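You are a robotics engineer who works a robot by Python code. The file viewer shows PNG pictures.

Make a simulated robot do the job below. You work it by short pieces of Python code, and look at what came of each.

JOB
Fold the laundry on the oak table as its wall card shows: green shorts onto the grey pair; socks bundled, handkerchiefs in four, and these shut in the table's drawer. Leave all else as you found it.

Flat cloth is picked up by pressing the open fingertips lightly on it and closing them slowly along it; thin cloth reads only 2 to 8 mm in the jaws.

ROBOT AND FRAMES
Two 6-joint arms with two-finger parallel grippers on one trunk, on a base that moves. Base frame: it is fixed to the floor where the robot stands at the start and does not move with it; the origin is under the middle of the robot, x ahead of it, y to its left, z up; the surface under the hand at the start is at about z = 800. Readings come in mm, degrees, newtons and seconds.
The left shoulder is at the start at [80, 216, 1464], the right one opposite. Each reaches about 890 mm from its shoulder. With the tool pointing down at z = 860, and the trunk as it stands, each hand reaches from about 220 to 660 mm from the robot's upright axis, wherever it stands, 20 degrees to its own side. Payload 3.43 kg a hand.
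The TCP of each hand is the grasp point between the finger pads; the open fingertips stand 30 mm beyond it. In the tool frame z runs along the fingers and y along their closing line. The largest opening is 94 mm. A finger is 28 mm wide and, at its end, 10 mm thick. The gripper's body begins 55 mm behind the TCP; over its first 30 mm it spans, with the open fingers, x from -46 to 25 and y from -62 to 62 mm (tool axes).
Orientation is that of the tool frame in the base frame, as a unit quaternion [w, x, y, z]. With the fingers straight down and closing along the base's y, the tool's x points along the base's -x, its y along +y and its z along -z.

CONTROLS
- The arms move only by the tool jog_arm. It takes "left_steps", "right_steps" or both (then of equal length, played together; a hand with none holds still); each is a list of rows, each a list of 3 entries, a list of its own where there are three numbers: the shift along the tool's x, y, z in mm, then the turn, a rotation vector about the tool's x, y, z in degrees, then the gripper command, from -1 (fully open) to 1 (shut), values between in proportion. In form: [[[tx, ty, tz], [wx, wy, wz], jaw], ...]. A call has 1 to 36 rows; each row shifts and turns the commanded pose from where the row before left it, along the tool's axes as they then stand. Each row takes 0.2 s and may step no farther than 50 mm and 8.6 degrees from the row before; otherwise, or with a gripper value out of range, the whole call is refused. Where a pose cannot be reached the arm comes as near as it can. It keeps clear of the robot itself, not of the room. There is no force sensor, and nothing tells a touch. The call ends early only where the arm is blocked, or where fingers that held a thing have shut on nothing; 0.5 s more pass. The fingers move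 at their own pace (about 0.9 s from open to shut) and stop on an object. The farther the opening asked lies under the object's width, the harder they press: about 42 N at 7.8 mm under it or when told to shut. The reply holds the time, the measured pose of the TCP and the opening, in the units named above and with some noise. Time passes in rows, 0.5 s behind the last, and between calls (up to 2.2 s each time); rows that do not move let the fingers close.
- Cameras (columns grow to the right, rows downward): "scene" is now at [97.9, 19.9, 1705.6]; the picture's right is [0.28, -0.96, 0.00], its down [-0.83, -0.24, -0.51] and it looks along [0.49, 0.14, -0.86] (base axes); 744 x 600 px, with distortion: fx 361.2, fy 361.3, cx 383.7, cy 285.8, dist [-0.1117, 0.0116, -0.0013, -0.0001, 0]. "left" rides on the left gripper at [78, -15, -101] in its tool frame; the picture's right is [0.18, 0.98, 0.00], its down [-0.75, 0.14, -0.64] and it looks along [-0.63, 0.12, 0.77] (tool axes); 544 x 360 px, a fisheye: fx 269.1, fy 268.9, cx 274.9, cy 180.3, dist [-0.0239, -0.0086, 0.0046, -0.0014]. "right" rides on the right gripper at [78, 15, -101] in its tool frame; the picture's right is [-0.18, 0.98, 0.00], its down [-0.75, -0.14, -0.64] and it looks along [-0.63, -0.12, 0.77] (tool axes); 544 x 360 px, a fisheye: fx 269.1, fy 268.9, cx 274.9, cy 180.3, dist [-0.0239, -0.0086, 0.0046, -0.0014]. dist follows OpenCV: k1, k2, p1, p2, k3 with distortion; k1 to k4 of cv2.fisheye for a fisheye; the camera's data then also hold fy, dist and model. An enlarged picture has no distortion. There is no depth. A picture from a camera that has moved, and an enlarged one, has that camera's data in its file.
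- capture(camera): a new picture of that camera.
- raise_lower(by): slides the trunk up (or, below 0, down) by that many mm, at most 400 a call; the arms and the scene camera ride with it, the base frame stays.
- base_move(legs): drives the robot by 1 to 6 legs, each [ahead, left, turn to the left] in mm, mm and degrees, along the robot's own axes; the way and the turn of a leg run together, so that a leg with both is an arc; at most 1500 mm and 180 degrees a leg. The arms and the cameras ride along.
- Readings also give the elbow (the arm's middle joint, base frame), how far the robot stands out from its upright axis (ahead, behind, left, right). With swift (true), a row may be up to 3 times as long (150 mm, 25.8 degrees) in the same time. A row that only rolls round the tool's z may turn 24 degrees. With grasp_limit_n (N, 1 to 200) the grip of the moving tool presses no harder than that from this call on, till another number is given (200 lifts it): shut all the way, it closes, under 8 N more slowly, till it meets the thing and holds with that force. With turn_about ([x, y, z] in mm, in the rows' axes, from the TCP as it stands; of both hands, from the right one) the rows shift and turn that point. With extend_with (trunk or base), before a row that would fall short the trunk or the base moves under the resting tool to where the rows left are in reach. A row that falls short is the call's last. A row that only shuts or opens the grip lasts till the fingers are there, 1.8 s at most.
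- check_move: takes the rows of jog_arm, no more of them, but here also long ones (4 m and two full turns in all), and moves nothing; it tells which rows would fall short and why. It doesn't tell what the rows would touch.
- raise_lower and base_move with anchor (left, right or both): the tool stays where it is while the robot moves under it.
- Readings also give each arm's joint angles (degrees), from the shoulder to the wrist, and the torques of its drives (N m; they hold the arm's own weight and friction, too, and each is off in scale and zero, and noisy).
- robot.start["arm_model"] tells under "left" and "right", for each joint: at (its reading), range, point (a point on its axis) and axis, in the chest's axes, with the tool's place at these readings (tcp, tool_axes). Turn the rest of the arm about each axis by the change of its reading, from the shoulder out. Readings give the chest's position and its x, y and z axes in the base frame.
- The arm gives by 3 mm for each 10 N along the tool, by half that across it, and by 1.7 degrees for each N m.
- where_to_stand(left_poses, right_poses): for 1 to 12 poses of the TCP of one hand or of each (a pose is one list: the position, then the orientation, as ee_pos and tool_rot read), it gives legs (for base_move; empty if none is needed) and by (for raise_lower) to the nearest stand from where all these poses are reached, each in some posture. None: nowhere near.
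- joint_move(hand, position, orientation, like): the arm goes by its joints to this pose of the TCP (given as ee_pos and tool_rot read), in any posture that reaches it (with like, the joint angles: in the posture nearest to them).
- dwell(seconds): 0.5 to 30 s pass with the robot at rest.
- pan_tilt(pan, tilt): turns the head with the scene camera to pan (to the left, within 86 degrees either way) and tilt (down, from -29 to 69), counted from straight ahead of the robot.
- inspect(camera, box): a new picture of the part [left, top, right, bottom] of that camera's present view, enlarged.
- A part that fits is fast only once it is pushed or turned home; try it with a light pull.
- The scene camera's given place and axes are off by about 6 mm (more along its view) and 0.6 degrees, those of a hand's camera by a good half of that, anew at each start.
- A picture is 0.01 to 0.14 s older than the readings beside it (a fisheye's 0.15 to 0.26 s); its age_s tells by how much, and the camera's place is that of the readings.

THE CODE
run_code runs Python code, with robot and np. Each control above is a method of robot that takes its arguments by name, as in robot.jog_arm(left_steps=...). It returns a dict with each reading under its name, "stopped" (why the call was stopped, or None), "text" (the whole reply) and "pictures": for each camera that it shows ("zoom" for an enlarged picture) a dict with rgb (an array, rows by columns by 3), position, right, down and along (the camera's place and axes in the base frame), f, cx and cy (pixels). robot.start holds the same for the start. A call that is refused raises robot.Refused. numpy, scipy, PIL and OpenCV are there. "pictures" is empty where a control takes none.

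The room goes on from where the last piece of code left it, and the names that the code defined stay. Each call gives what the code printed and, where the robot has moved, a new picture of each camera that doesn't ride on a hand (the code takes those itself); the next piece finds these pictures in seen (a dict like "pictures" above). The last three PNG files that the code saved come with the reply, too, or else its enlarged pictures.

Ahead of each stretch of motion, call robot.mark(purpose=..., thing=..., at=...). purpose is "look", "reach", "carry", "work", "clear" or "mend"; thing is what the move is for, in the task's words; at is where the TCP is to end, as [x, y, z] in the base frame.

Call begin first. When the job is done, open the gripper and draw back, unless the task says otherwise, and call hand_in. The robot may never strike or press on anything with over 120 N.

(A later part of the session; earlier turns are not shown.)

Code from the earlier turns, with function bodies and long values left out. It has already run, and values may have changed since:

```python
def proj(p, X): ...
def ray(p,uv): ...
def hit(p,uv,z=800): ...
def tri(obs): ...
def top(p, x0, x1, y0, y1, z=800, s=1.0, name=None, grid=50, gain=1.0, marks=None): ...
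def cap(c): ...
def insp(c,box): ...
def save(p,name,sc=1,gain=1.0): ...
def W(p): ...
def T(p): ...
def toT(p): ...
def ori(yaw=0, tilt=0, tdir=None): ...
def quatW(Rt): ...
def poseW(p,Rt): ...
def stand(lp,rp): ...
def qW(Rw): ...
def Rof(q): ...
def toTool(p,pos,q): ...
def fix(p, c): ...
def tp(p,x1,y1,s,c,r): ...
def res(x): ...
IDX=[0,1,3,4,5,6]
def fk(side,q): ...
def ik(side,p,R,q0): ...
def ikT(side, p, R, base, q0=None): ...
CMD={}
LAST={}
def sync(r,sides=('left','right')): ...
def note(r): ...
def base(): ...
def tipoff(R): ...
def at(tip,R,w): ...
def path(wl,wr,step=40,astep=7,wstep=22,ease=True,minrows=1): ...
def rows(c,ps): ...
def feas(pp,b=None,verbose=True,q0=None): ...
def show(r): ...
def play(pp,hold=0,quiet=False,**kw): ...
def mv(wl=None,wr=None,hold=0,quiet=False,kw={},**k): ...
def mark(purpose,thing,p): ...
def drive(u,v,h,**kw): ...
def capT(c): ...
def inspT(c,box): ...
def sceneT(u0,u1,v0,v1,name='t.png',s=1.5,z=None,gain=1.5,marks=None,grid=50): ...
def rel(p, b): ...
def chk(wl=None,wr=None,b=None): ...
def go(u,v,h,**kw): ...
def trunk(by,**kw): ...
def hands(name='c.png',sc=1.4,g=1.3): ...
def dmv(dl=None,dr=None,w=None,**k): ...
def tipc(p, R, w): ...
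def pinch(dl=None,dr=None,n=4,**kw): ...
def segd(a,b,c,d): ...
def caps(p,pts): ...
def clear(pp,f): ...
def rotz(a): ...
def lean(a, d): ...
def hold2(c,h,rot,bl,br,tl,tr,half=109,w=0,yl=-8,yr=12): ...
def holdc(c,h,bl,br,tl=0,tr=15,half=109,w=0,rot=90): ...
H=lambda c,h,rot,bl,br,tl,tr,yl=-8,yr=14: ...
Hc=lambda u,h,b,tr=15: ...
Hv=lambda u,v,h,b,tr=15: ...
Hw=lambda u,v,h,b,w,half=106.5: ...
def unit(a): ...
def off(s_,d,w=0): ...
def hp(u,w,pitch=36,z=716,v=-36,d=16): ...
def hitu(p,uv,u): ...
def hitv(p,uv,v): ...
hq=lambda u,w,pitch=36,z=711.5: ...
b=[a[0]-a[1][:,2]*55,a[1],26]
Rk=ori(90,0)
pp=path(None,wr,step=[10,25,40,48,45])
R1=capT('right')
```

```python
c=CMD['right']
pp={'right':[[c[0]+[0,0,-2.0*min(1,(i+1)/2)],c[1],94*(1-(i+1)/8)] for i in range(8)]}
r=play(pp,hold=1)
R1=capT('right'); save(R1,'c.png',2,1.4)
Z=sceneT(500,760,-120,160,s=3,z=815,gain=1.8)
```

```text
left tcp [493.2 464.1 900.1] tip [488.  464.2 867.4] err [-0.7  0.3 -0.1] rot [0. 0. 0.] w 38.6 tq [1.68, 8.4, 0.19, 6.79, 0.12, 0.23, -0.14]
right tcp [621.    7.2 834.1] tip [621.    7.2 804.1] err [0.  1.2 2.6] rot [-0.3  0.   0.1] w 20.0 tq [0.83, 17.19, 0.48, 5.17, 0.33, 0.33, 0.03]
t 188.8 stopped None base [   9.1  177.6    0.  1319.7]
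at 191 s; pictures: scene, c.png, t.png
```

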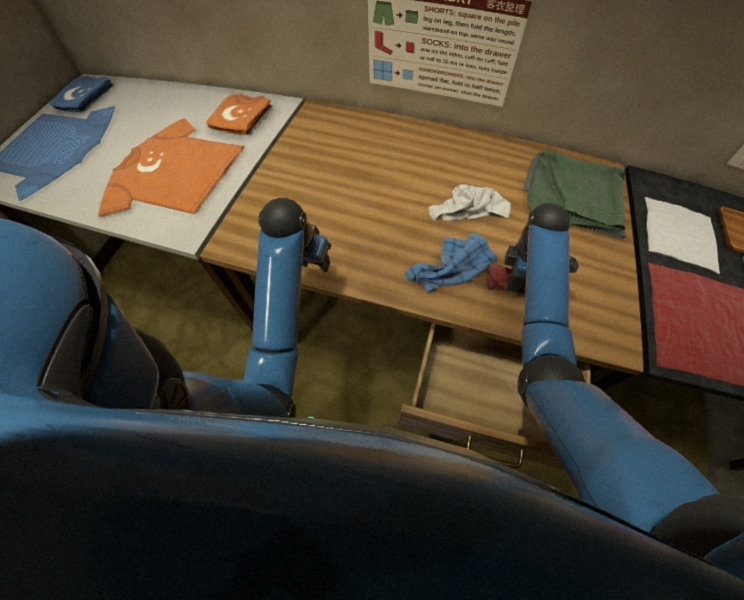

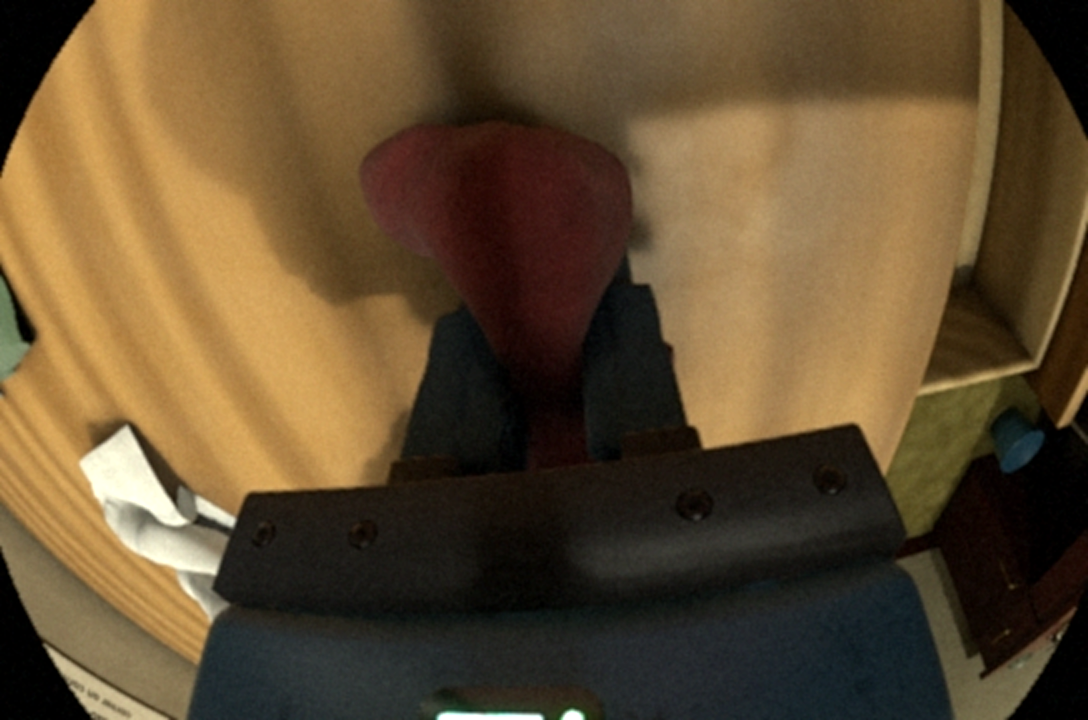

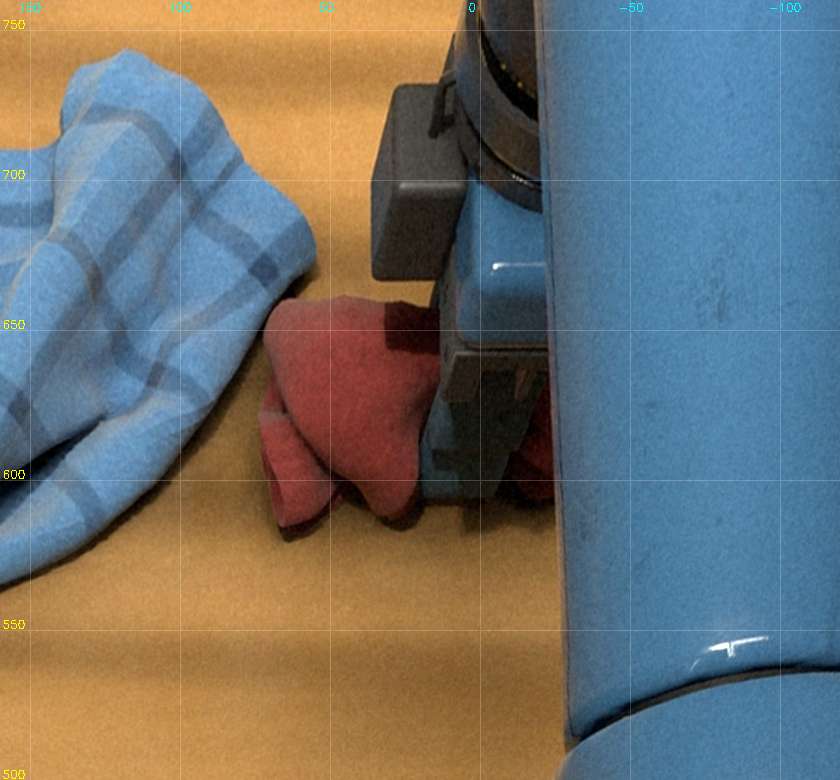

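```python
R0=ori(0,0)
wr=[tipc((612,2,845),ori(90,3,0),0),tipc((500,-70,858),ori(50,17,0),0),tipc((400,-135,810),ori(5,17,0),0),tipc((390,-143,730),ori(0,8,0),0),tipc((392,-143,680),ori(0,2,0),0)]
pp=path(None,wr,step=[22,38,38,32,25]); f=feas(pp)
print(np.round([p[0]+p[1][:,2]*30 for p in pp['right']]))
print(np.round([p[0]+p[1]@[78,15,-101] for p in pp['right']]))
```

```text
right 20 err 0.0 bad [] qmin [  -5.  -14.   72.   -0. -106.  -85.] qmax [ 22.  30. 126.   6. -87. -20.] dq 7.2 elbz 956 camz 808
[[ 620.    6.  815.]
 [ 615.    4.  839.]
 [ 608.    0.  847.]
 [ 595.   -8.  850.]
 [ 576.  -20.  853.]
 [ 554.  -34.  855.]
 [ 531.  -49.  857.]
 [ 510.  -63.  858.]
 [ 493.  -75.  858.]
 [ 473.  -86.  855.]
 [ 454.  -98.  850.]
 [ 435. -110.  843.]
 [ 419. -120.  834.]
 [ 407. -129.  823.]
 [ 400. -135.  810.]
 [ 395. -139.  784.]
 [ 391. -143.  746.]
 [ 390. -143.  716.]
 [ 391. -143.  691.]
 [ 392. -143.  680.]]
[[ 603.  -72.  946.]
 [ 595.  -74.  969.]
 [ 580.  -78.  976.]
 [ 553.  -84.  976.]
 [ 520.  -93.  976.]
 [ 486. -103.  974.]
 [ 451. -111.  971.]
 [ 419. -118.  968.]
 [ 393. -122.  964.]
 [ 369. -125.  960.]
 [ 345. -128.  954.]
 [ 324. -131.  946.]
 [ 306. -132.  936.]
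 [ 293. -131.  925.]
 [ 286. -127.  912.]
 [ 288. -128.  893.]
 [ 292. -129.  862.]
 [ 297. -128.  838.]
 [ 305. -128.  817.]
 [ 309. -128.  808.]]
at 191 s; pictures: none, as the robot has not moved
```

```python
mark('carry',"sock bundle into the drawer",(392,-143,665))
r=play({'right':pp['right'][:9]})
R1=capT('right'); S=inspT('scene',[470,220,640,370]); 
save(S,'s.png',1.2,1.8); save(R1,'c.png',1.6,1.6)
```

```text
left tcp [493.9 464.1 899.8] tip [488.7 464.1 867.1] err [ 0.   0.2 -0.4] rot [0.  0.1 0. ] w 38.6 tq [1.45, 8.33, 0.35, 6.81, 0.13, 0.21, -0.14]
right tcp [483.  -73.8 885.8] tip [482.7 -84.1 854.3] err [-0.8  0.8 -0.6] rot [-0.3 -0.   0.4] w 18.9 tq [0.86, 11.19, 0.33, 7.59, 0.26, 0.45, 0.31]
t 193.8 stopped None base [  10.3  177.4    0.  1319.6]
at 194 s; pictures: scene, s.png, c.png
```

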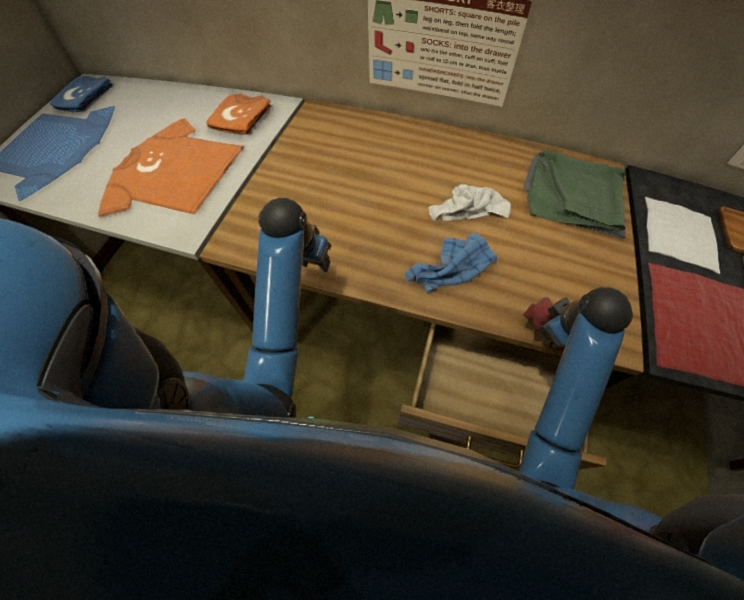

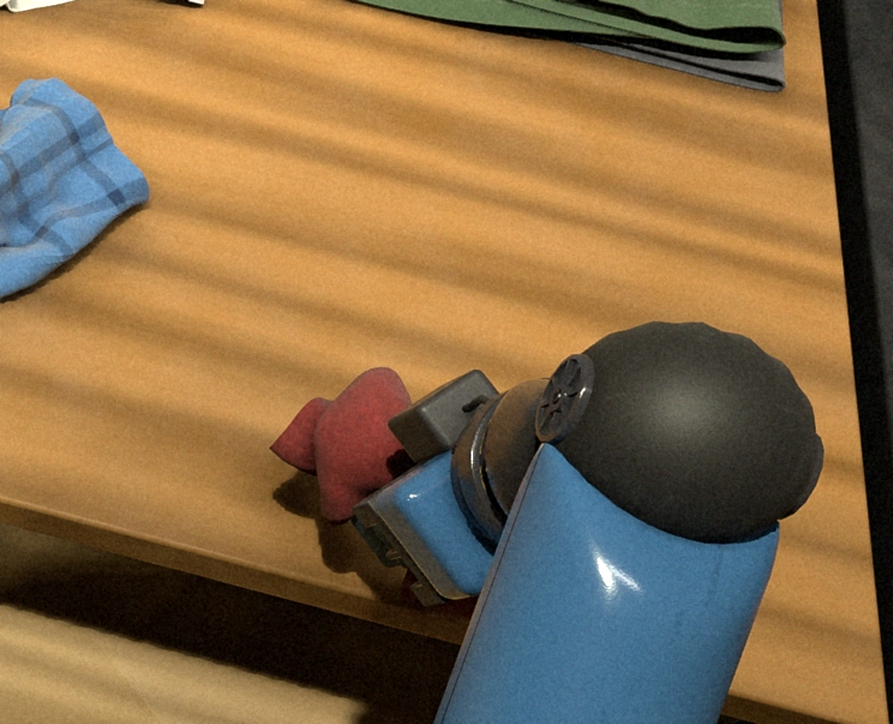

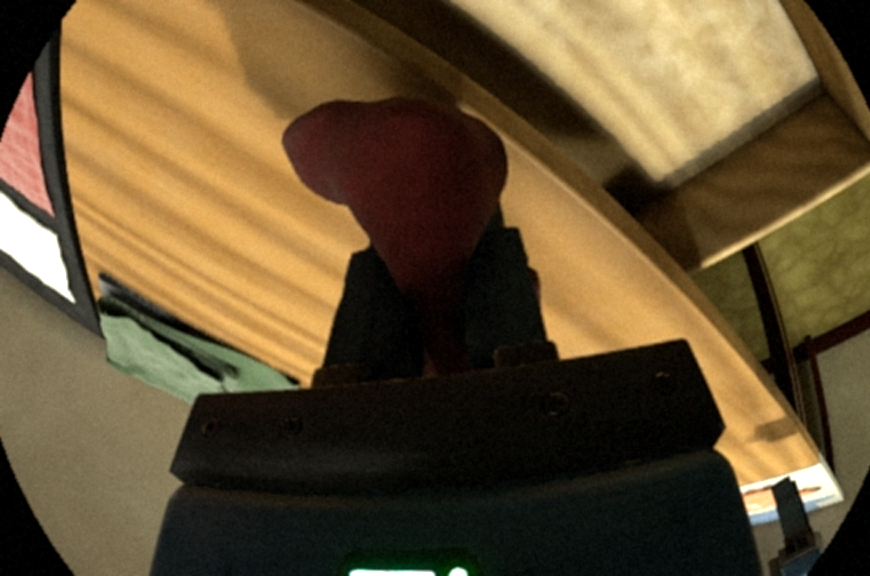

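```python
r=play({'right':pp['right'][9:]})
R1=capT('right'); S=inspT('scene',[440,310,640,480]); 
save(S,'s.png',1.2,2.0); save(R1,'c.png',1.8,1.6)
```

```text
left tcp [493.9 463.9 899.8] tip [488.7 463.9 867.1] err [ 0.   0.  -0.4] rot [0.  0.1 0. ] w 38.6 tq [1.55, 8.57, 0.79, 6.67, 0.09, 0.23, -0.15]
right tcp [ 390.8 -142.7  709.3] tip [ 382.1 -142.7  679. ] err [-0.1  0.3 -0.7] rot [-0.   0.   0.4] w 18.4 tq [1.18, 8.01, 0.13, 7.82, 0.4, 0.17, 0.21]
t 196.9 stopped None base [  10.2  177.2    0.  1319.6]
at 198 s; pictures: scene, s.png, c.png
```

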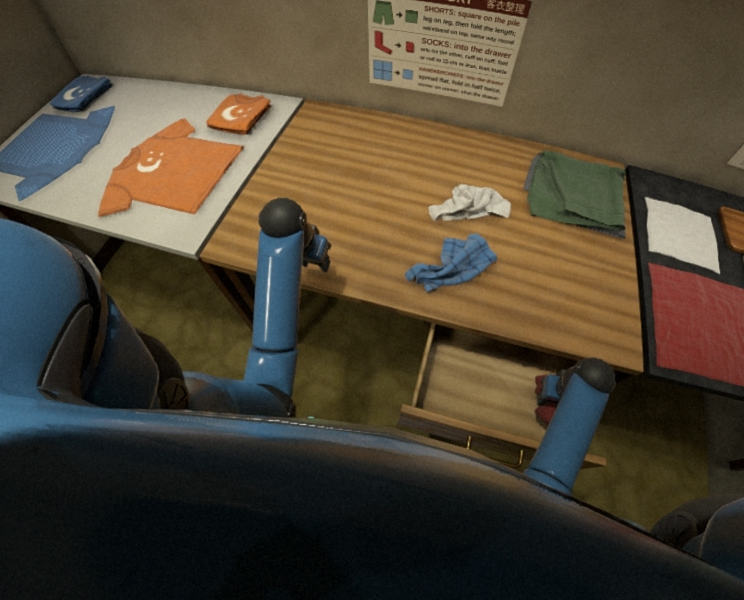

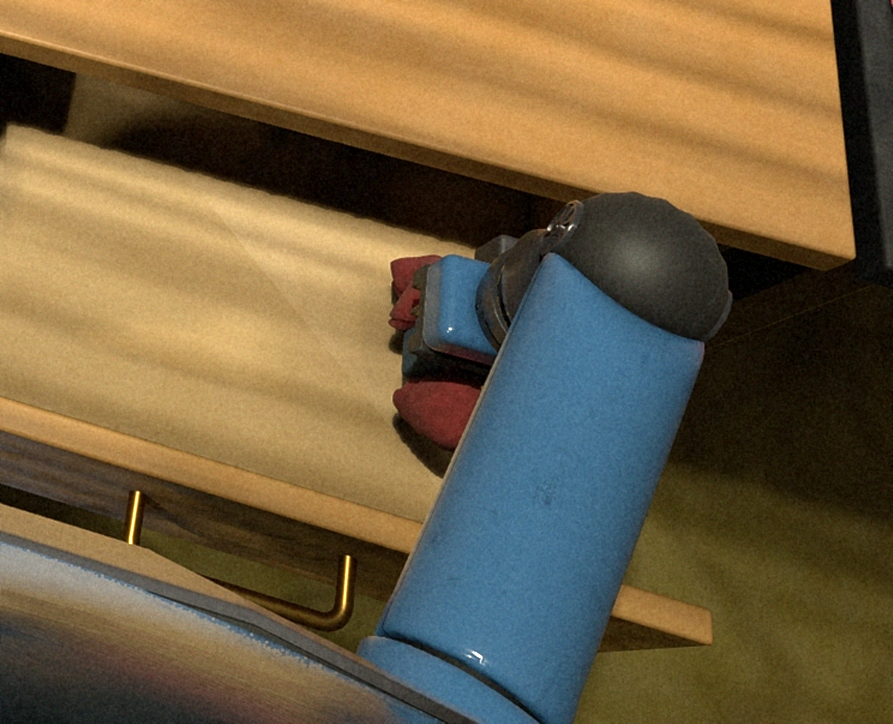

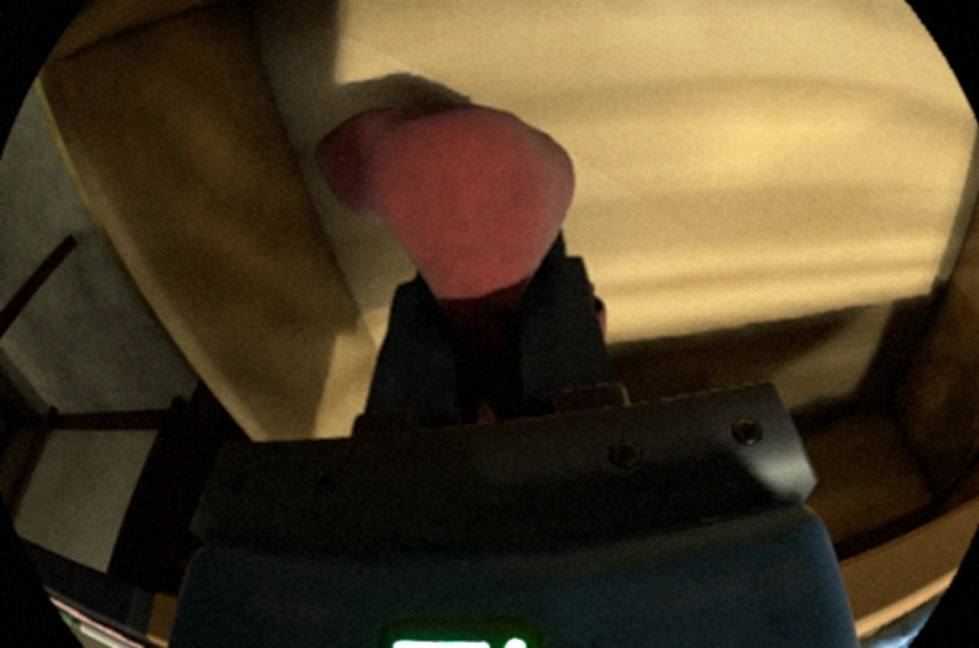

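```python
for z in (622,630,638):
    print(z,[np.round(hit(R1,np.array([px])/1.8,z)[0],0) for px in ((250,15),(300,180),(355,310),(945,290),(893,400))])
for z in (720,730,740):
    print(z,[np.round(hit(R1,np.array([px])/1.8,z)[0],0) for px in ((45,68),(110,235),(255,435),(840,555))])
```

```text
622 [array([ 294., -224.,  622.]), array([ 372., -227.,  622.]), array([ 449., -227.,  622.]), array([498., 171., 622.]), array([624., 175., 622.])]
630 [array([ 294., -220.,  630.]), array([ 370., -223.,  630.]), array([ 443., -223.,  630.]), array([490., 158., 630.]), array([611., 162., 630.])]
638 [array([ 295., -216.,  638.]), array([ 367., -219.,  638.]), array([ 437., -219.,  638.]), array([481., 145., 638.]), array([597., 149., 638.])]
720 [array([ 283., -236.,  720.]), array([ 335., -239.,  720.]), array([ 423., -237.,  720.]), array([706., 106., 720.])]
730 [array([ 286., -224.,  730.]), array([ 332., -227.,  730.]), array([ 410., -225.,  730.]), array([661.,  80., 730.])]
740 [array([ 288., -212.,  740.]), array([ 329., -215.,  740.]), array([ 397., -213.,  740.]), array([616.,  54., 740.])]
at 198 s; pictures: none, as the robot has not moved
```

```python
Rz=ori(0,1,0)
r=mv(None,[tipc((393,-146,637),Rz,0)],step=16)
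mark('clear',"sock bundle",(405,-120,830))
r=mv(None,[tipc((393,-146,637),Rz,62)],wstep=14,ease=False,hold=1,quiet=True)
r=mv(None,[tipc((393,-146,690),ori(0,3,0),62),tipc((405,-125,790),ori(0,16,0),45)],step=[25,40])
R1=capT('right'); S=inspT('scene',[440,310,640,480]); 
save(S,'s.png',1.2,2.0); save(R1,'c.png',1.8,1.6)
```

```text
left tcp [493.7 463.9 899.9] tip [488.5 464.  867.2] err [-0.2  0.  -0.3] rot [0.  0.1 0. ] w 38.6 tq [1.84, 8.67, 0.55, 6.84, 0.14, 0.21, -0.15]
right tcp [ 392.1 -145.6  666.7] tip [ 387.8 -145.6  636.6] err [-0.4  0.4 -0.3] rot [-0.3  0.1  0. ] w 18.4 tq [1.02, 9.11, 0.48, 7.22, 0.35, 0.06, 0.27]
t 202.1 stopped None base [   9.9  177.3    0.  1319.6]
left tcp [493.7 463.9 899.8] tip [488.5 464.  867.1] err [-0.2  0.  -0.4] rot [0.  0.1 0. ] w 38.6 tq [1.86, 8.48, 0.53, 6.94, 0.16, 0.21, -0.15]
right tcp [ 395.9 -124.2  818.8] tip [ 390.7 -124.2  786.1] err [-0.8  0.8 -0. ] rot [-0.3  0.   0.3] w 45.4 tq [1.89, 7.06, 0.19, 7.73, 0.56, 0.54, -0.03]
t 210.8 stopped None base [  10.   177.3    0.  1319.6]
at 211 s; pictures: scene, s.png, c.png
```

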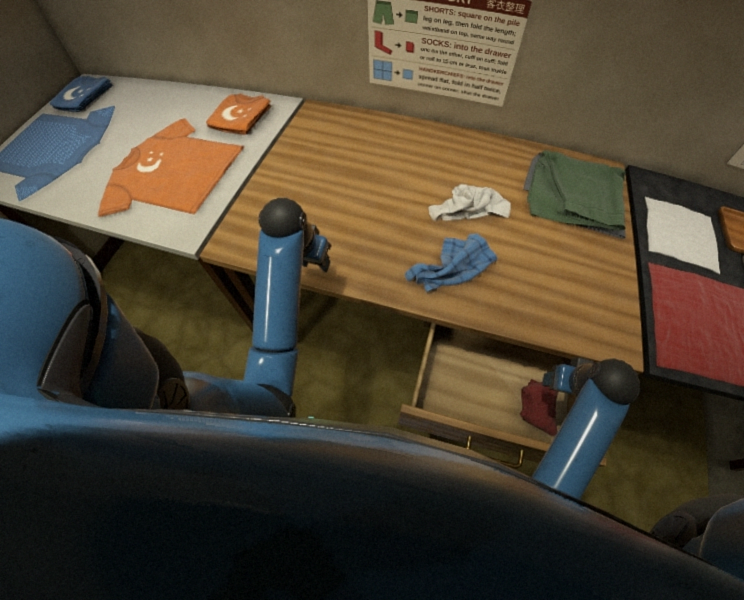

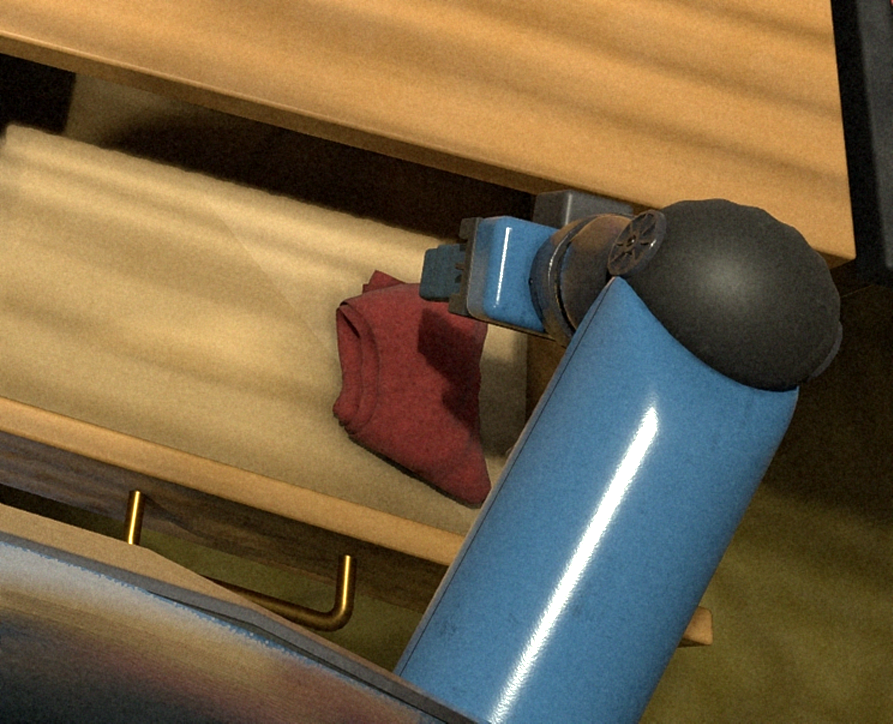

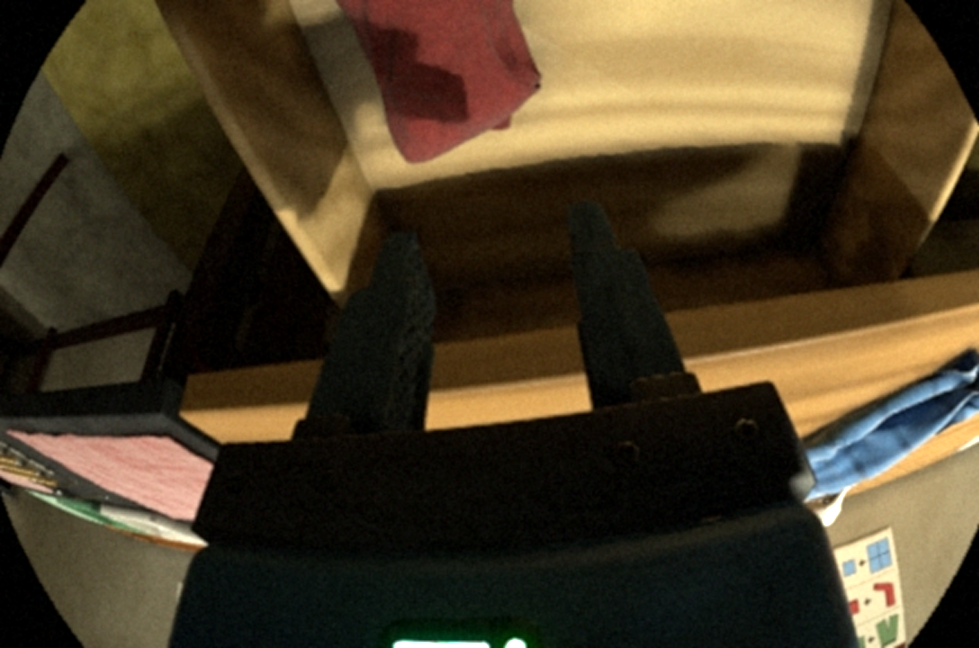

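```python
Z=sceneT(280,520,-240,0,s=3,z=642,gain=2.0,name='s.png')
Z2=sceneT(500,780,30,310,s=3,z=812,gain=1.6,name='t.png')
Z3=sceneT(730,960,10,290,s=3.5,z=812,gain=1.1,name='w.png')
```

```text
at 211 s; pictures: s.png, t.png, w.png
```

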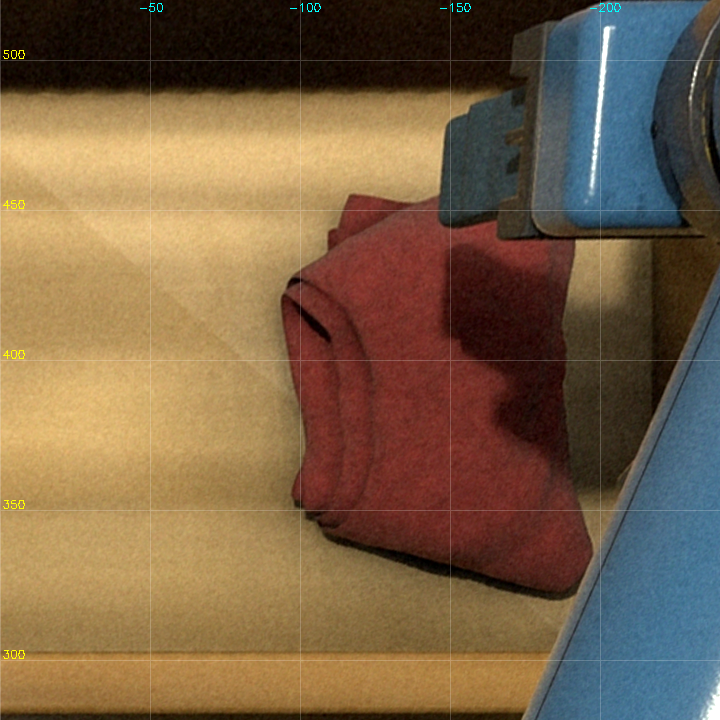

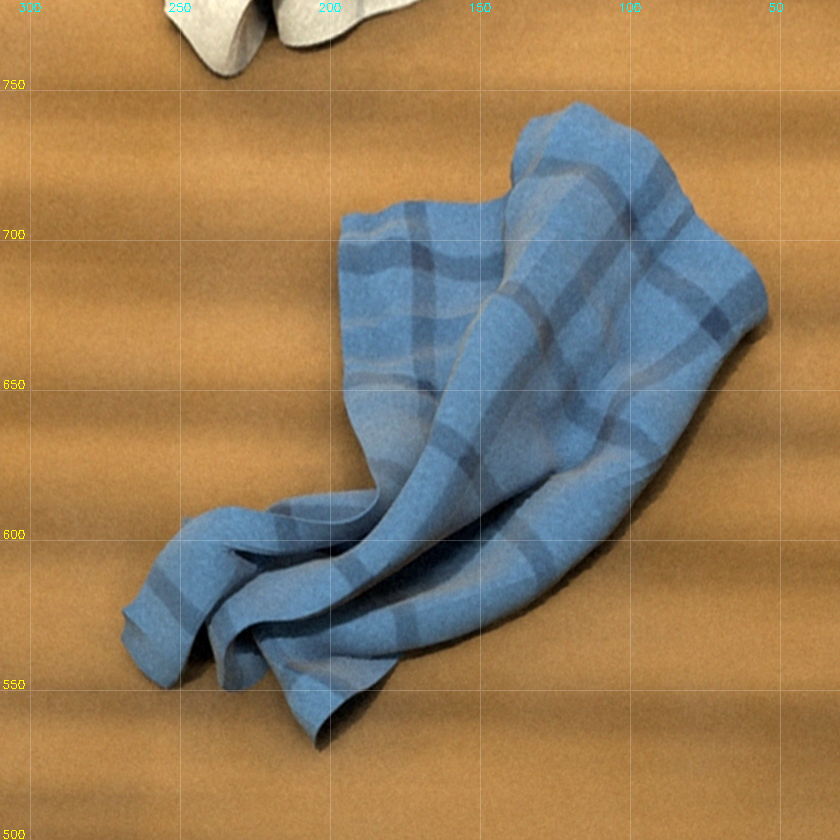

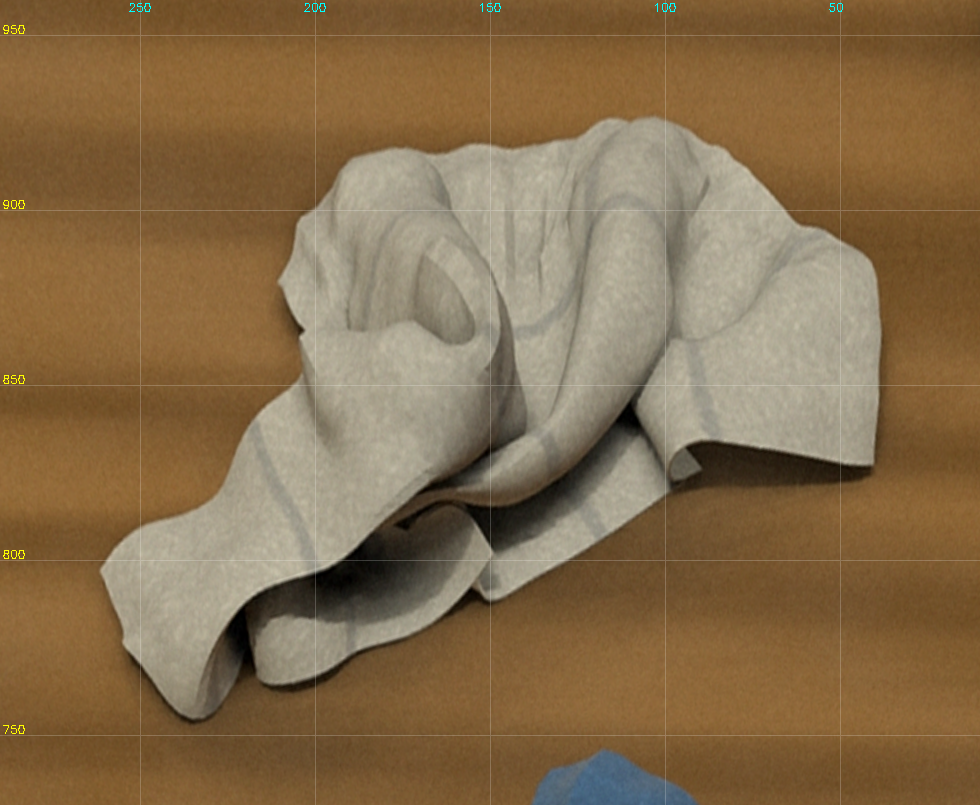

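```python
print(base(), LAST["right joints allow a turn about the tool's z of"], LAST['stands out'])
print([ (j['range']) for j in robot.start['arm_model']['right']['joints']] if 'joints' in robot.start['arm_model']['right'] else robot.start['arm_model']['right'])
def test(WL,WR,b,**k):
    sv={s_:CMD[s_] for s_ in CMD}
    CMD['left']=WL[0]; CMD['right']=WR[0]
    try:
        pp=path(WL[1:],WR[1:],**k)
    finally:
        CMD.update(sv)
    q0={s_:ikT(s_,w[0][0],w[0][1],b,np.array(LAST[s_+'_joint angles'])[IDX])[0] for s_,w in (('left',WL),('right',WR))}
    f=feas(pp,b=b,q0=q0); clear(pp,f); return pp,f
def oL(t,y=-90,i=35): return lean(t,0)@lean(i,-90)@ori(y,0)
def oR(t,y=-90,i=0): return lean(t,0)@lean(i,90)@ori(y,0)
WL=[at((574,250,801),ori(-5,50,-95),0),tipc((560,262,880),oL(15,-30,35),0),tipc((510,250,955),oL(42,-70,30),0),tipc((440,240,975),oL(55),0),tipc((520,240,930),oL(38),0),tipc((620,240,862),oL(12),0),tipc((720,240,812),oL(0),0),tipc((620,240,885),oL(22),0),tipc((510,240,815),oL(42),0)]
WR=[tipc((693,170,800),ori(0,0),0),tipc((660,135,875),oR(10,-30),0),tipc((540,60,950),oR(42,-70),0),tipc((440,25,975),oR(55),0),tipc((520,25,930),oR(38),0),tipc((620,25,862),oR(12),0),tipc((720,25,812),oR(0),0),tipc((620,25,885),oR(22),0),tipc((510,25,815),oR(42),0)]
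for b in ([80,170,0,1320],[80,140,0,1320],[80,140,0,1360]):
    print(b); test(WL,WR,np.array(b,float))
```

```text
(np.float64(9.952336973860348), np.float64(177.31215691192395), np.float64(0.01492958023996), np.float64(1319.6)) [190.0, -150.0] [510.0, 400.0, 370.0, 370.0]
{'at': [-27.06, 30.24, 0.0, 75.02, 0.02, -105.28, 27.0], 'range': [[-107.0, 107.0], [-66.0, 124.0], [0.0, 0.0], [2.0, 147.0], [-164.0, 164.0], [-115.0, 115.0], [-172.0, 172.0]], 'point': [[79.7, -215.8, 102.1], [79.7, -215.8, 0.2], [128.5, -190.9, -93.7], [270.8, -118.2, -294.2], [366.7, -69.2, -303.2], [552.3, 25.6, -246.3], [552.3, 25.6, -316.3]], 'axis': [[0.0002, 0.0001, -1.0], [0.4548, -0.8906, 0.0], [0.0, 0.0, 0.0], [0.4548, -0.8906, 0.0], [0.8591, 0.4388, 0.2634], [0.4549, -0.8905, -0.0003], [-0.0002, 0.0003, -1.0]], 'slides': [False, False, False, False, False, False, False], 'tcp': [552.2, 25.6, -451.3], 'tool_axes': [[-1.0, -0.0011, 0.0002], [-0.0011, 1.0, 0.0003], [-0.0002, 0.0003, -1.0]]}
[80, 170, 0, 1320]
Traceback (most recent call last):
  File "code99", line 17, in <module>
    print(b); test(WL,WR,np.array(b,float))
              ~~~~^^^^^^^^^^^^^^^^^^^^^^^^^
  File "code99", line 11, in test
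    f=feas(pp,b=b,q0=q0); clear(pp,f); return pp,f
  File "code11", line 55, in feas
    b=b or base(); res_={}
      ^^^^^^^^^^^
ValueError: The truth value of an array with more than one element is ambiguous. Use a.any() or a.all()
at 211 s; pictures: none, as the robot has not moved
```

```python
for b in ((80,170,0,1320),(80,140,0,1320),(80,140,0,1360)):
    print(b); test(WL,WR,b)
```

```text
(80, 170, 0, 1320)
left 38 err 3.6 bad [19] qmin [  -6.  -36.   54.   27. -102. -111.] qmax [  6.  35. 147.  49. -58.  -6.] dq 18.8 elbz 956 camz 861
right 38 err 25.8 bad [17, 18, 19, 20, 21] qmin [ -42.  -36.   56.  -39. -106.   24.] qmax [ -7.  38. 147.  -0. -60. 131.] dq 18.2 elbz 956 camz 912
clearance [77, 73, 70, 68, 66, 65, 65, 67, 69, 71, 73, 75, 78, 82, 86, 91, 101, 113, 124, 132, 133, 133, 133, 133, 133, 133, 133, 133, 133, 133, 133, 133, 133, 133, 133, 133, 133, 133] (3, 5)
(80, 140, 0, 1320)
left 38 err 3.2 bad [19] qmin [   2.  -36.   54.   32. -104. -118.] qmax [ 10.  35. 147.  48. -64.  -9.] dq 18.8 elbz 956 camz 861
right 38 err 16.4 bad [18, 19, 20] qmin [ -50.  -31.   51.  -42. -106.   27.] qmax [-10.  41. 147.  -0. -63. 133.] dq 18.4 elbz 956 camz 912
clearance [77, 73, 70, 68, 66, 65, 65, 67, 69, 71, 73, 75, 78, 82, 86, 91, 101, 113, 124, 132, 133, 133, 133, 133, 133, 133, 133, 133, 133, 133, 133, 133, 133, 133, 133, 133, 133, 133] (3, 5)
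(80, 140, 0, 1360)
left 38 err 0.0 bad [] qmin [   2.  -37.   42.   32.  -99. -123.] qmax [ 10.  38. 141.  47. -59. -14.] dq 21.2 elbz 996 camz 861
right 38 err 0.0 bad [] qmin [-47. -34.  40. -38. -99.  27.] qmax [-10.  42. 144.  -0. -56. 134.] dq 20.0 elbz 996 camz 912
clearance [77, 73, 70, 68, 66, 65, 65, 67, 69, 71, 73, 75, 78, 82, 86, 91, 101, 113, 124, 132, 133, 133, 133, 133, 133, 133, 133, 133, 133, 133, 133, 133, 133, 133, 133, 133, 133, 133] (3, 5)
at 211 s; pictures: none, as the robot has not moved
```

```python
mark('reach',"blue handkerchief, two corners",(693,184,880))
trunk(38)
go(80,142,0)
RL=ori(-5,50,-95)
wl=[at((575,370,875),ori(-3,30,-70),44),at((577,305,830),RL,44)]
wr=[tipc((570,10,880),ori(0,14,0),34),tipc((690,165,865),ori(0,3,0),34)]
pp=path(wl,wr,step=42); f=feas(pp); clear(pp,f)
```

```text
left tcp [493.8 463.8 937.5] tip [488.5 463.9 904.8] err [0. 0. 0.] rot [0. 0. 0.] w 38.6 tq [1.67, 8.82, 0.34, 6.81, 0.15, 0.17, -0.09]
right tcp [ 396.6 -124.3  855.9] tip [ 391.4 -124.5  823.2] err [0. 0. 0.] rot [0. 0. 0.] w 45.4 tq [1.3, 6.5, 0.04, 7.99, 0.47, 0.34, 0.07]
t 211.9 stopped None base [  10.2  177.4    0.  1358.1]
left tcp [563.  428.9 938. ] tip [557.7 428.9 905.3] err [0. 0. 0.] rot [0. 0. 0.] w 38.6 tq [1.95, 8.61, 0.35, 6.96, 0.15, 0.19, -0.13]
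right tcp [ 465.2 -159.5  856.5] tip [ 460.  -159.7  823.8] err [0. 0. 0.] rot [0. 0. 0.] w 45.4 tq [1.07, 6.78, 0.09, 8.18, 0.46, 0.39, 0.04]
t 213.8 stopped None base [  79.3  142.4    0.  1358. ]
left 11 err 0.0 bad [] qmin [  12.    5.   74.    6. -107.  -14.] qmax [  17.   16.  116.   48. -106.  -10.] dq 6.1 elbz 1001 camz 914
right 11 err 0.0 bad [] qmin [ -25.  -13.   60.   -3. -104.  -14.] qmax [ 15.  38. 122.   4. -93.  25.] dq 13.6 elbz 994 camz 941
clearance [315, 315, 315, 315, 280, 244, 208, 175, 146, 125, 118] (3, 3)
at 214 s; pictures: scene
```

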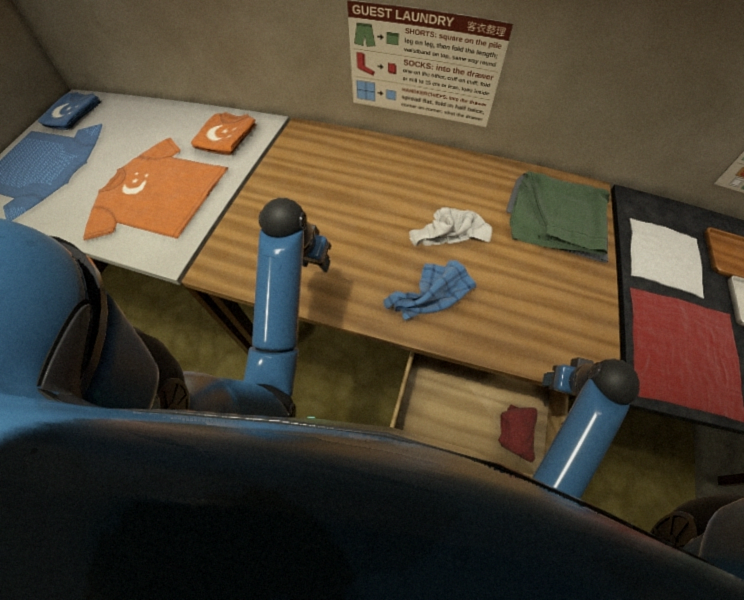

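```python
ZS=sceneT(290,500,-235,-50,s=3.5,z=645,gain=2.0,name='s.png',grid=25)
ZB=sceneT(500,780,30,310,s=3,z=812,gain=1.6,name='t.png')
ZW=sceneT(730,960,10,290,s=3.5,z=812,gain=1.1,name='w.png')
r=play(pp)
L1,R1=hands(sc=1.5)
```

```text
left tcp [578.6 328.2 849.3] tip [576.6 305.3 830. ] err [-0.4  0.3  0. ] rot [0.1 0.1 0.1] w 42.7 tq [1.87, 11.53, 0.58, 6.46, 0.91, -0.26, -0.13]
right tcp [689.3 164.3 894.6] tip [676.9 164.3 863.9] err [ 0.9 -0.7 -0.4] rot [-0.1 -0.2  0. ] w 35.4 tq [1.38, 22.62, 0.34, 7.29, 0.37, 0.15, 0.03]
t 217.1 stopped None base [  78.8  142.6    0.  1358. ]
at 217 s; pictures: scene, t.png, w.png, c.png
```

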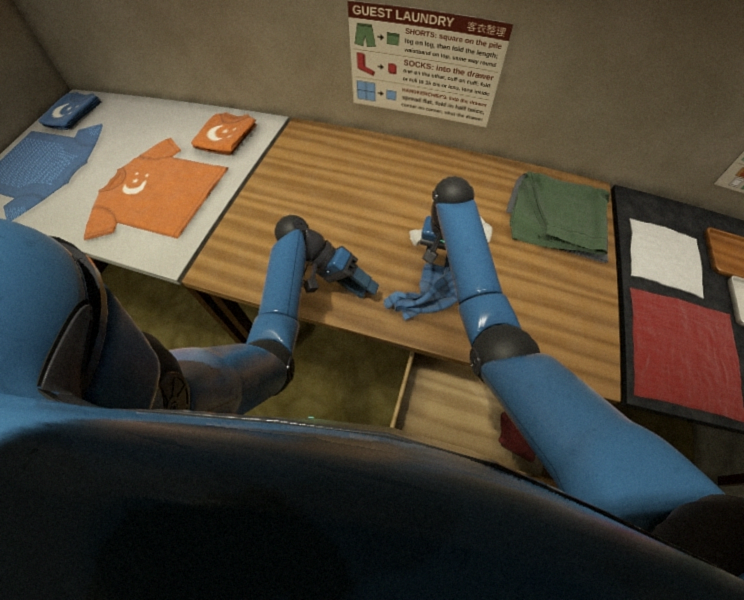

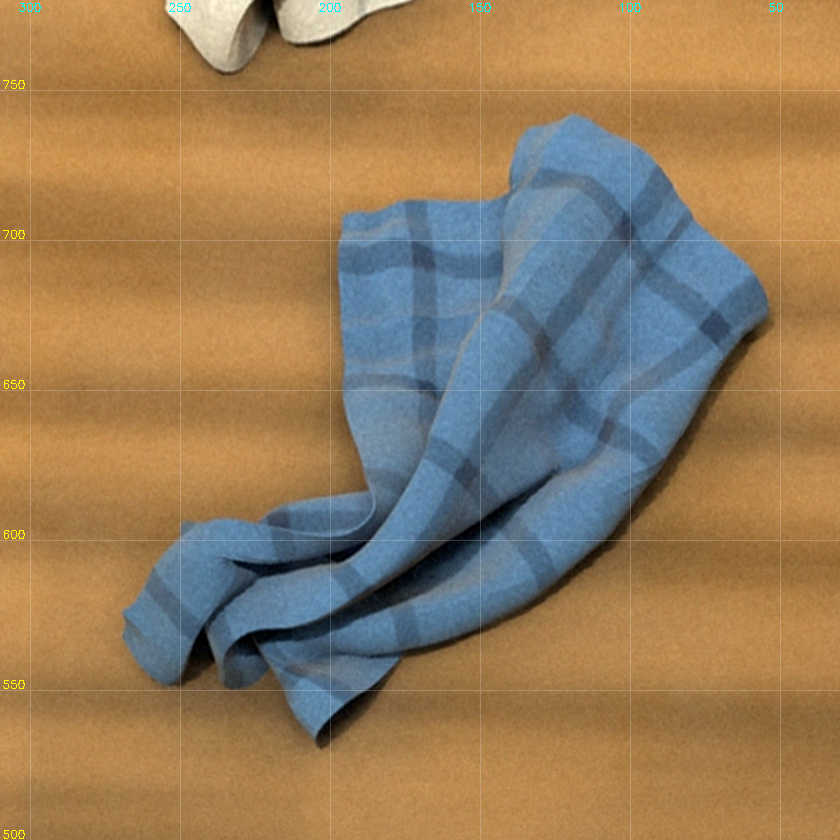

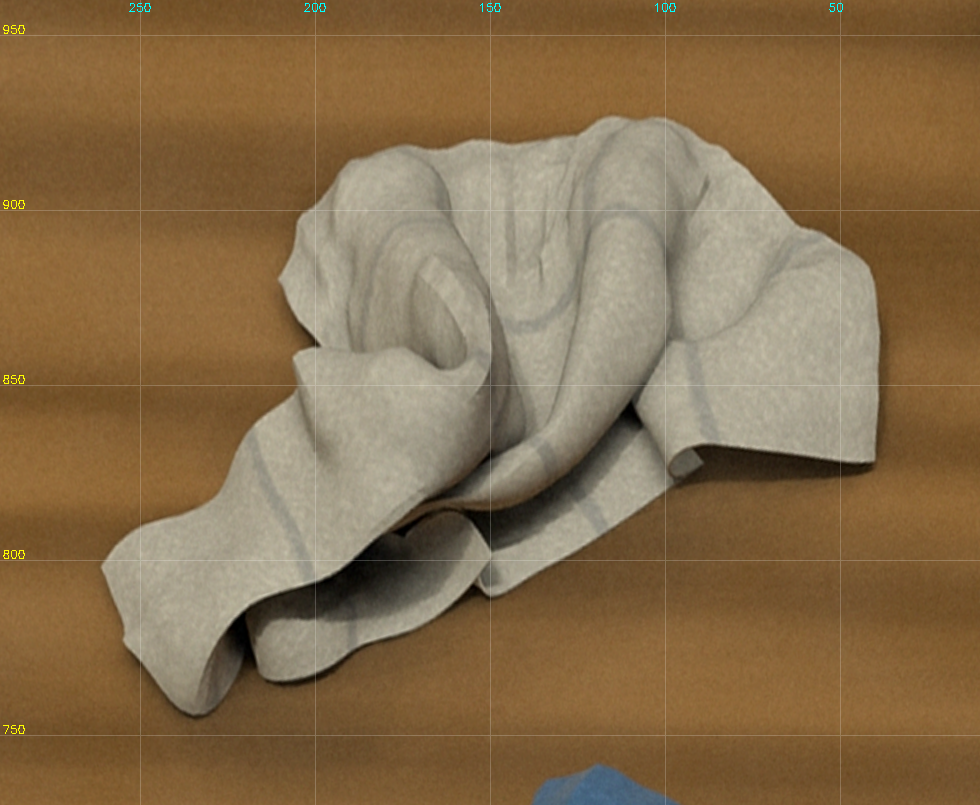

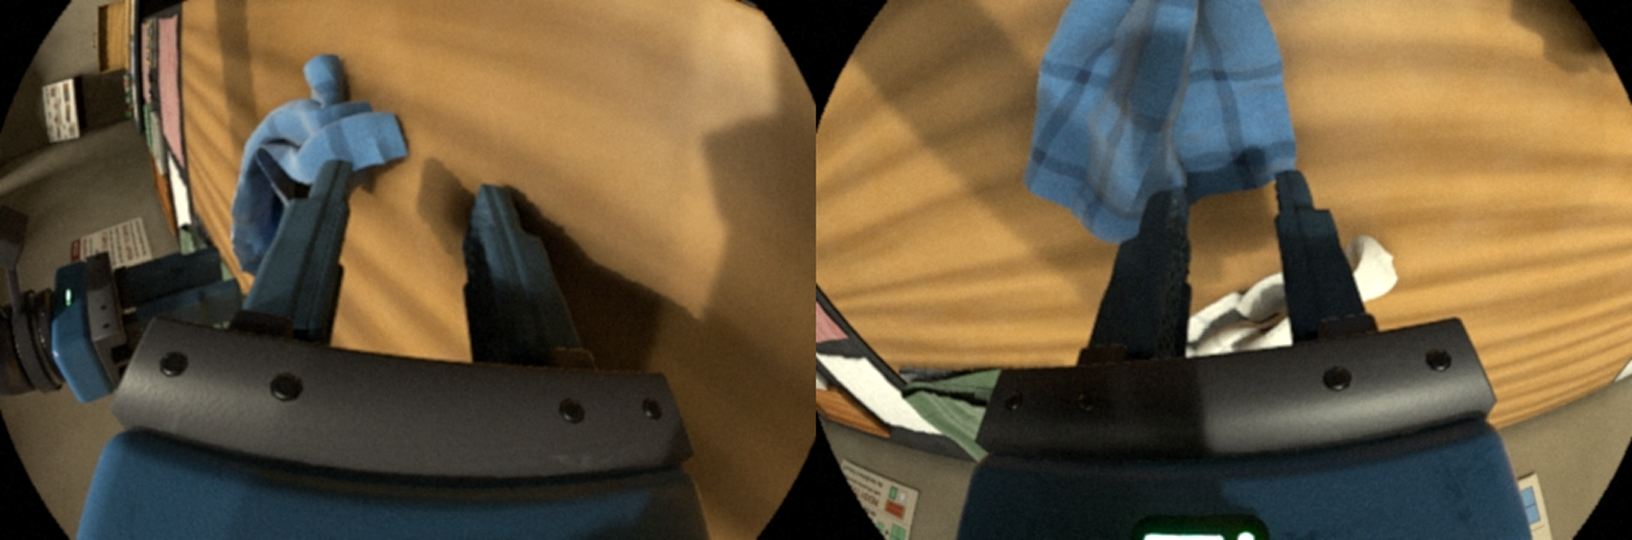

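View s.png

```text
The path s.png is not an absolute path, it should start with `/`. Maybe you meant /s.png?
```

```python
top(ZS,290,500,-235,-50,z=645,s=3.5,name='s.png',gain=2.0,grid=25)
LZ=inspT('left',[150,20,310,150]); save(LZ,'l.png',1.4,1.6)
top(R1,600,760,100,240,z=805,s=5,name='r.png',gain=1.5,grid=25);
```

```text
at 217 s; pictures: s.png, l.png, r.png
```

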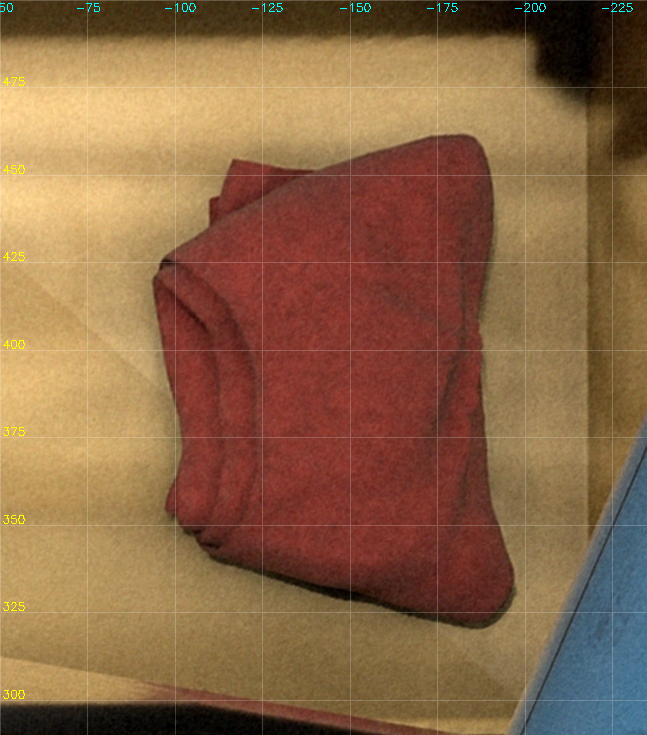

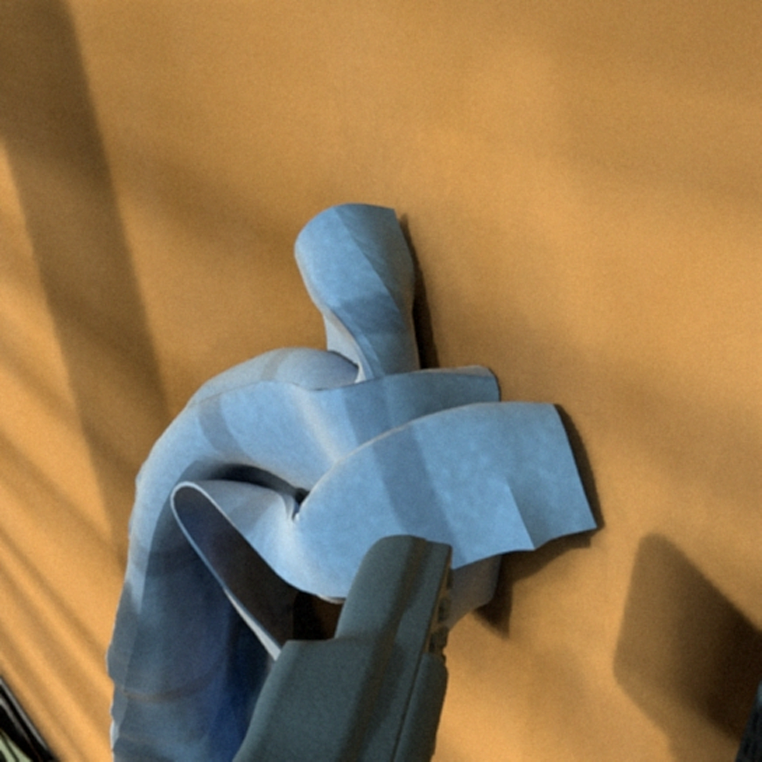

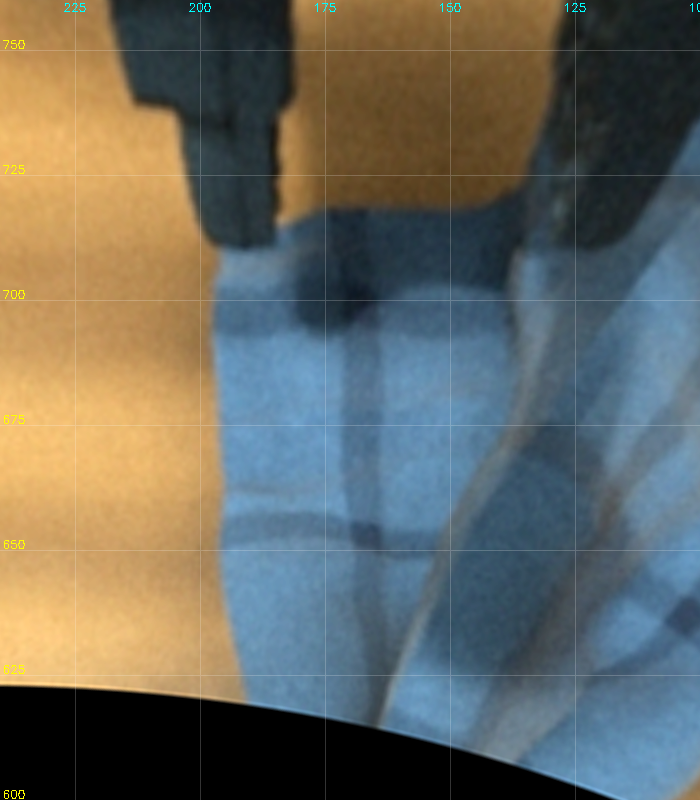

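```python
print(LZ['rgb'].shape, LZ['position'])
pts={'a':(555,405),'b':(596,528),'c':(533,550),'d':(510,485),'e':(455,568),'f':(300,518),'g':(495,400),'h':(497,600)}
for k,px in pts.items():
    print(k,[tuple(np.round(hit(LZ,np.array([px])/1.4,z)[0]).astype(int)) for z in (801,808,816,824,832)])
BZ=inspT('scene',[375,282,425,327]); save(BZ,'b.png',1.3,1.8)
LZ2=inspT('left',[205,60,285,125]); save(LZ2,'l.png',1.6,1.6)
```

```text
(544, 544, 3) [510.92869011 398.93675343 920.79689946]
a [(np.int64(557), np.int64(254), np.int64(801)), (np.int64(555), np.int64(262), np.int64(808)), (np.int64(552), np.int64(272), np.int64(816)), (np.int64(548), np.int64(282), np.int64(824)), (np.int64(545), np.int64(291), np.int64(832))]
b [(np.int64(574), np.int64(268), np.int64(801)), (np.int64(571), np.int64(276), np.int64(808)), (np.int64(566), np.int64(285), np.int64(816)), (np.int64(562), np.int64(293), np.int64(824)), (np.int64(558), np.int64(302), np.int64(832))]
c [(np.int64(585), np.int64(251), np.int64(801)), (np.int64(580), np.int64(260), np.int64(808)), (np.int64(575), np.int64(270), np.int64(816)), (np.int64(571), np.int64(280), np.int64(824)), (np.int64(566), np.int64(290), np.int64(832))]
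d [(np.int64(575), np.int64(243), np.int64(801)), (np.int64(571), np.int64(252), np.int64(808)), (np.int64(567), np.int64(262), np.int64(816)), (np.int64(563), np.int64(273), np.int64(824)), (np.int64(558), np.int64(283), np.int64(832))]
e [(np.int64(598), np.int64(226), np.int64(801)), (np.int64(593), np.int64(236), np.int64(808)), (np.int64(587), np.int64(247), np.int64(816)), (np.int64(582), np.int64(259), np.int64(824)), (np.int64(576), np.int64(270), np.int64(832))]
f [(np.int64(612), np.int64(154), np.int64(801)), (np.int64(607), np.int64(169), np.int64(808)), (np.int64(600), np.int64(185), np.int64(816)), (np.int64(593), np.int64(201), np.int64(824)), (np.int64(586), np.int64(218), np.int64(832))]
g [(np.int64(561), np.int64(236), np.int64(801)), (np.int64(558), np.int64(246), np.int64(808)), (np.int64(555), np.int64(257), np.int64(816)), (np.int64(552), np.int64(267), np.int64(824)), (np.int64(548), np.int64(278), np.int64(832))]
h [(np.int64(599), np.int64(241), np.int64(801)), (np.int64(594), np.int64(250), np.int64(808)), (np.int64(588), np.int64(261), np.int64(816)), (np.int64(582), np.int64(271), np.int64(824)), (np.int64(576), np.int64(282), np.int64(832))]
at 217 s; pictures: b.png, l.png
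```

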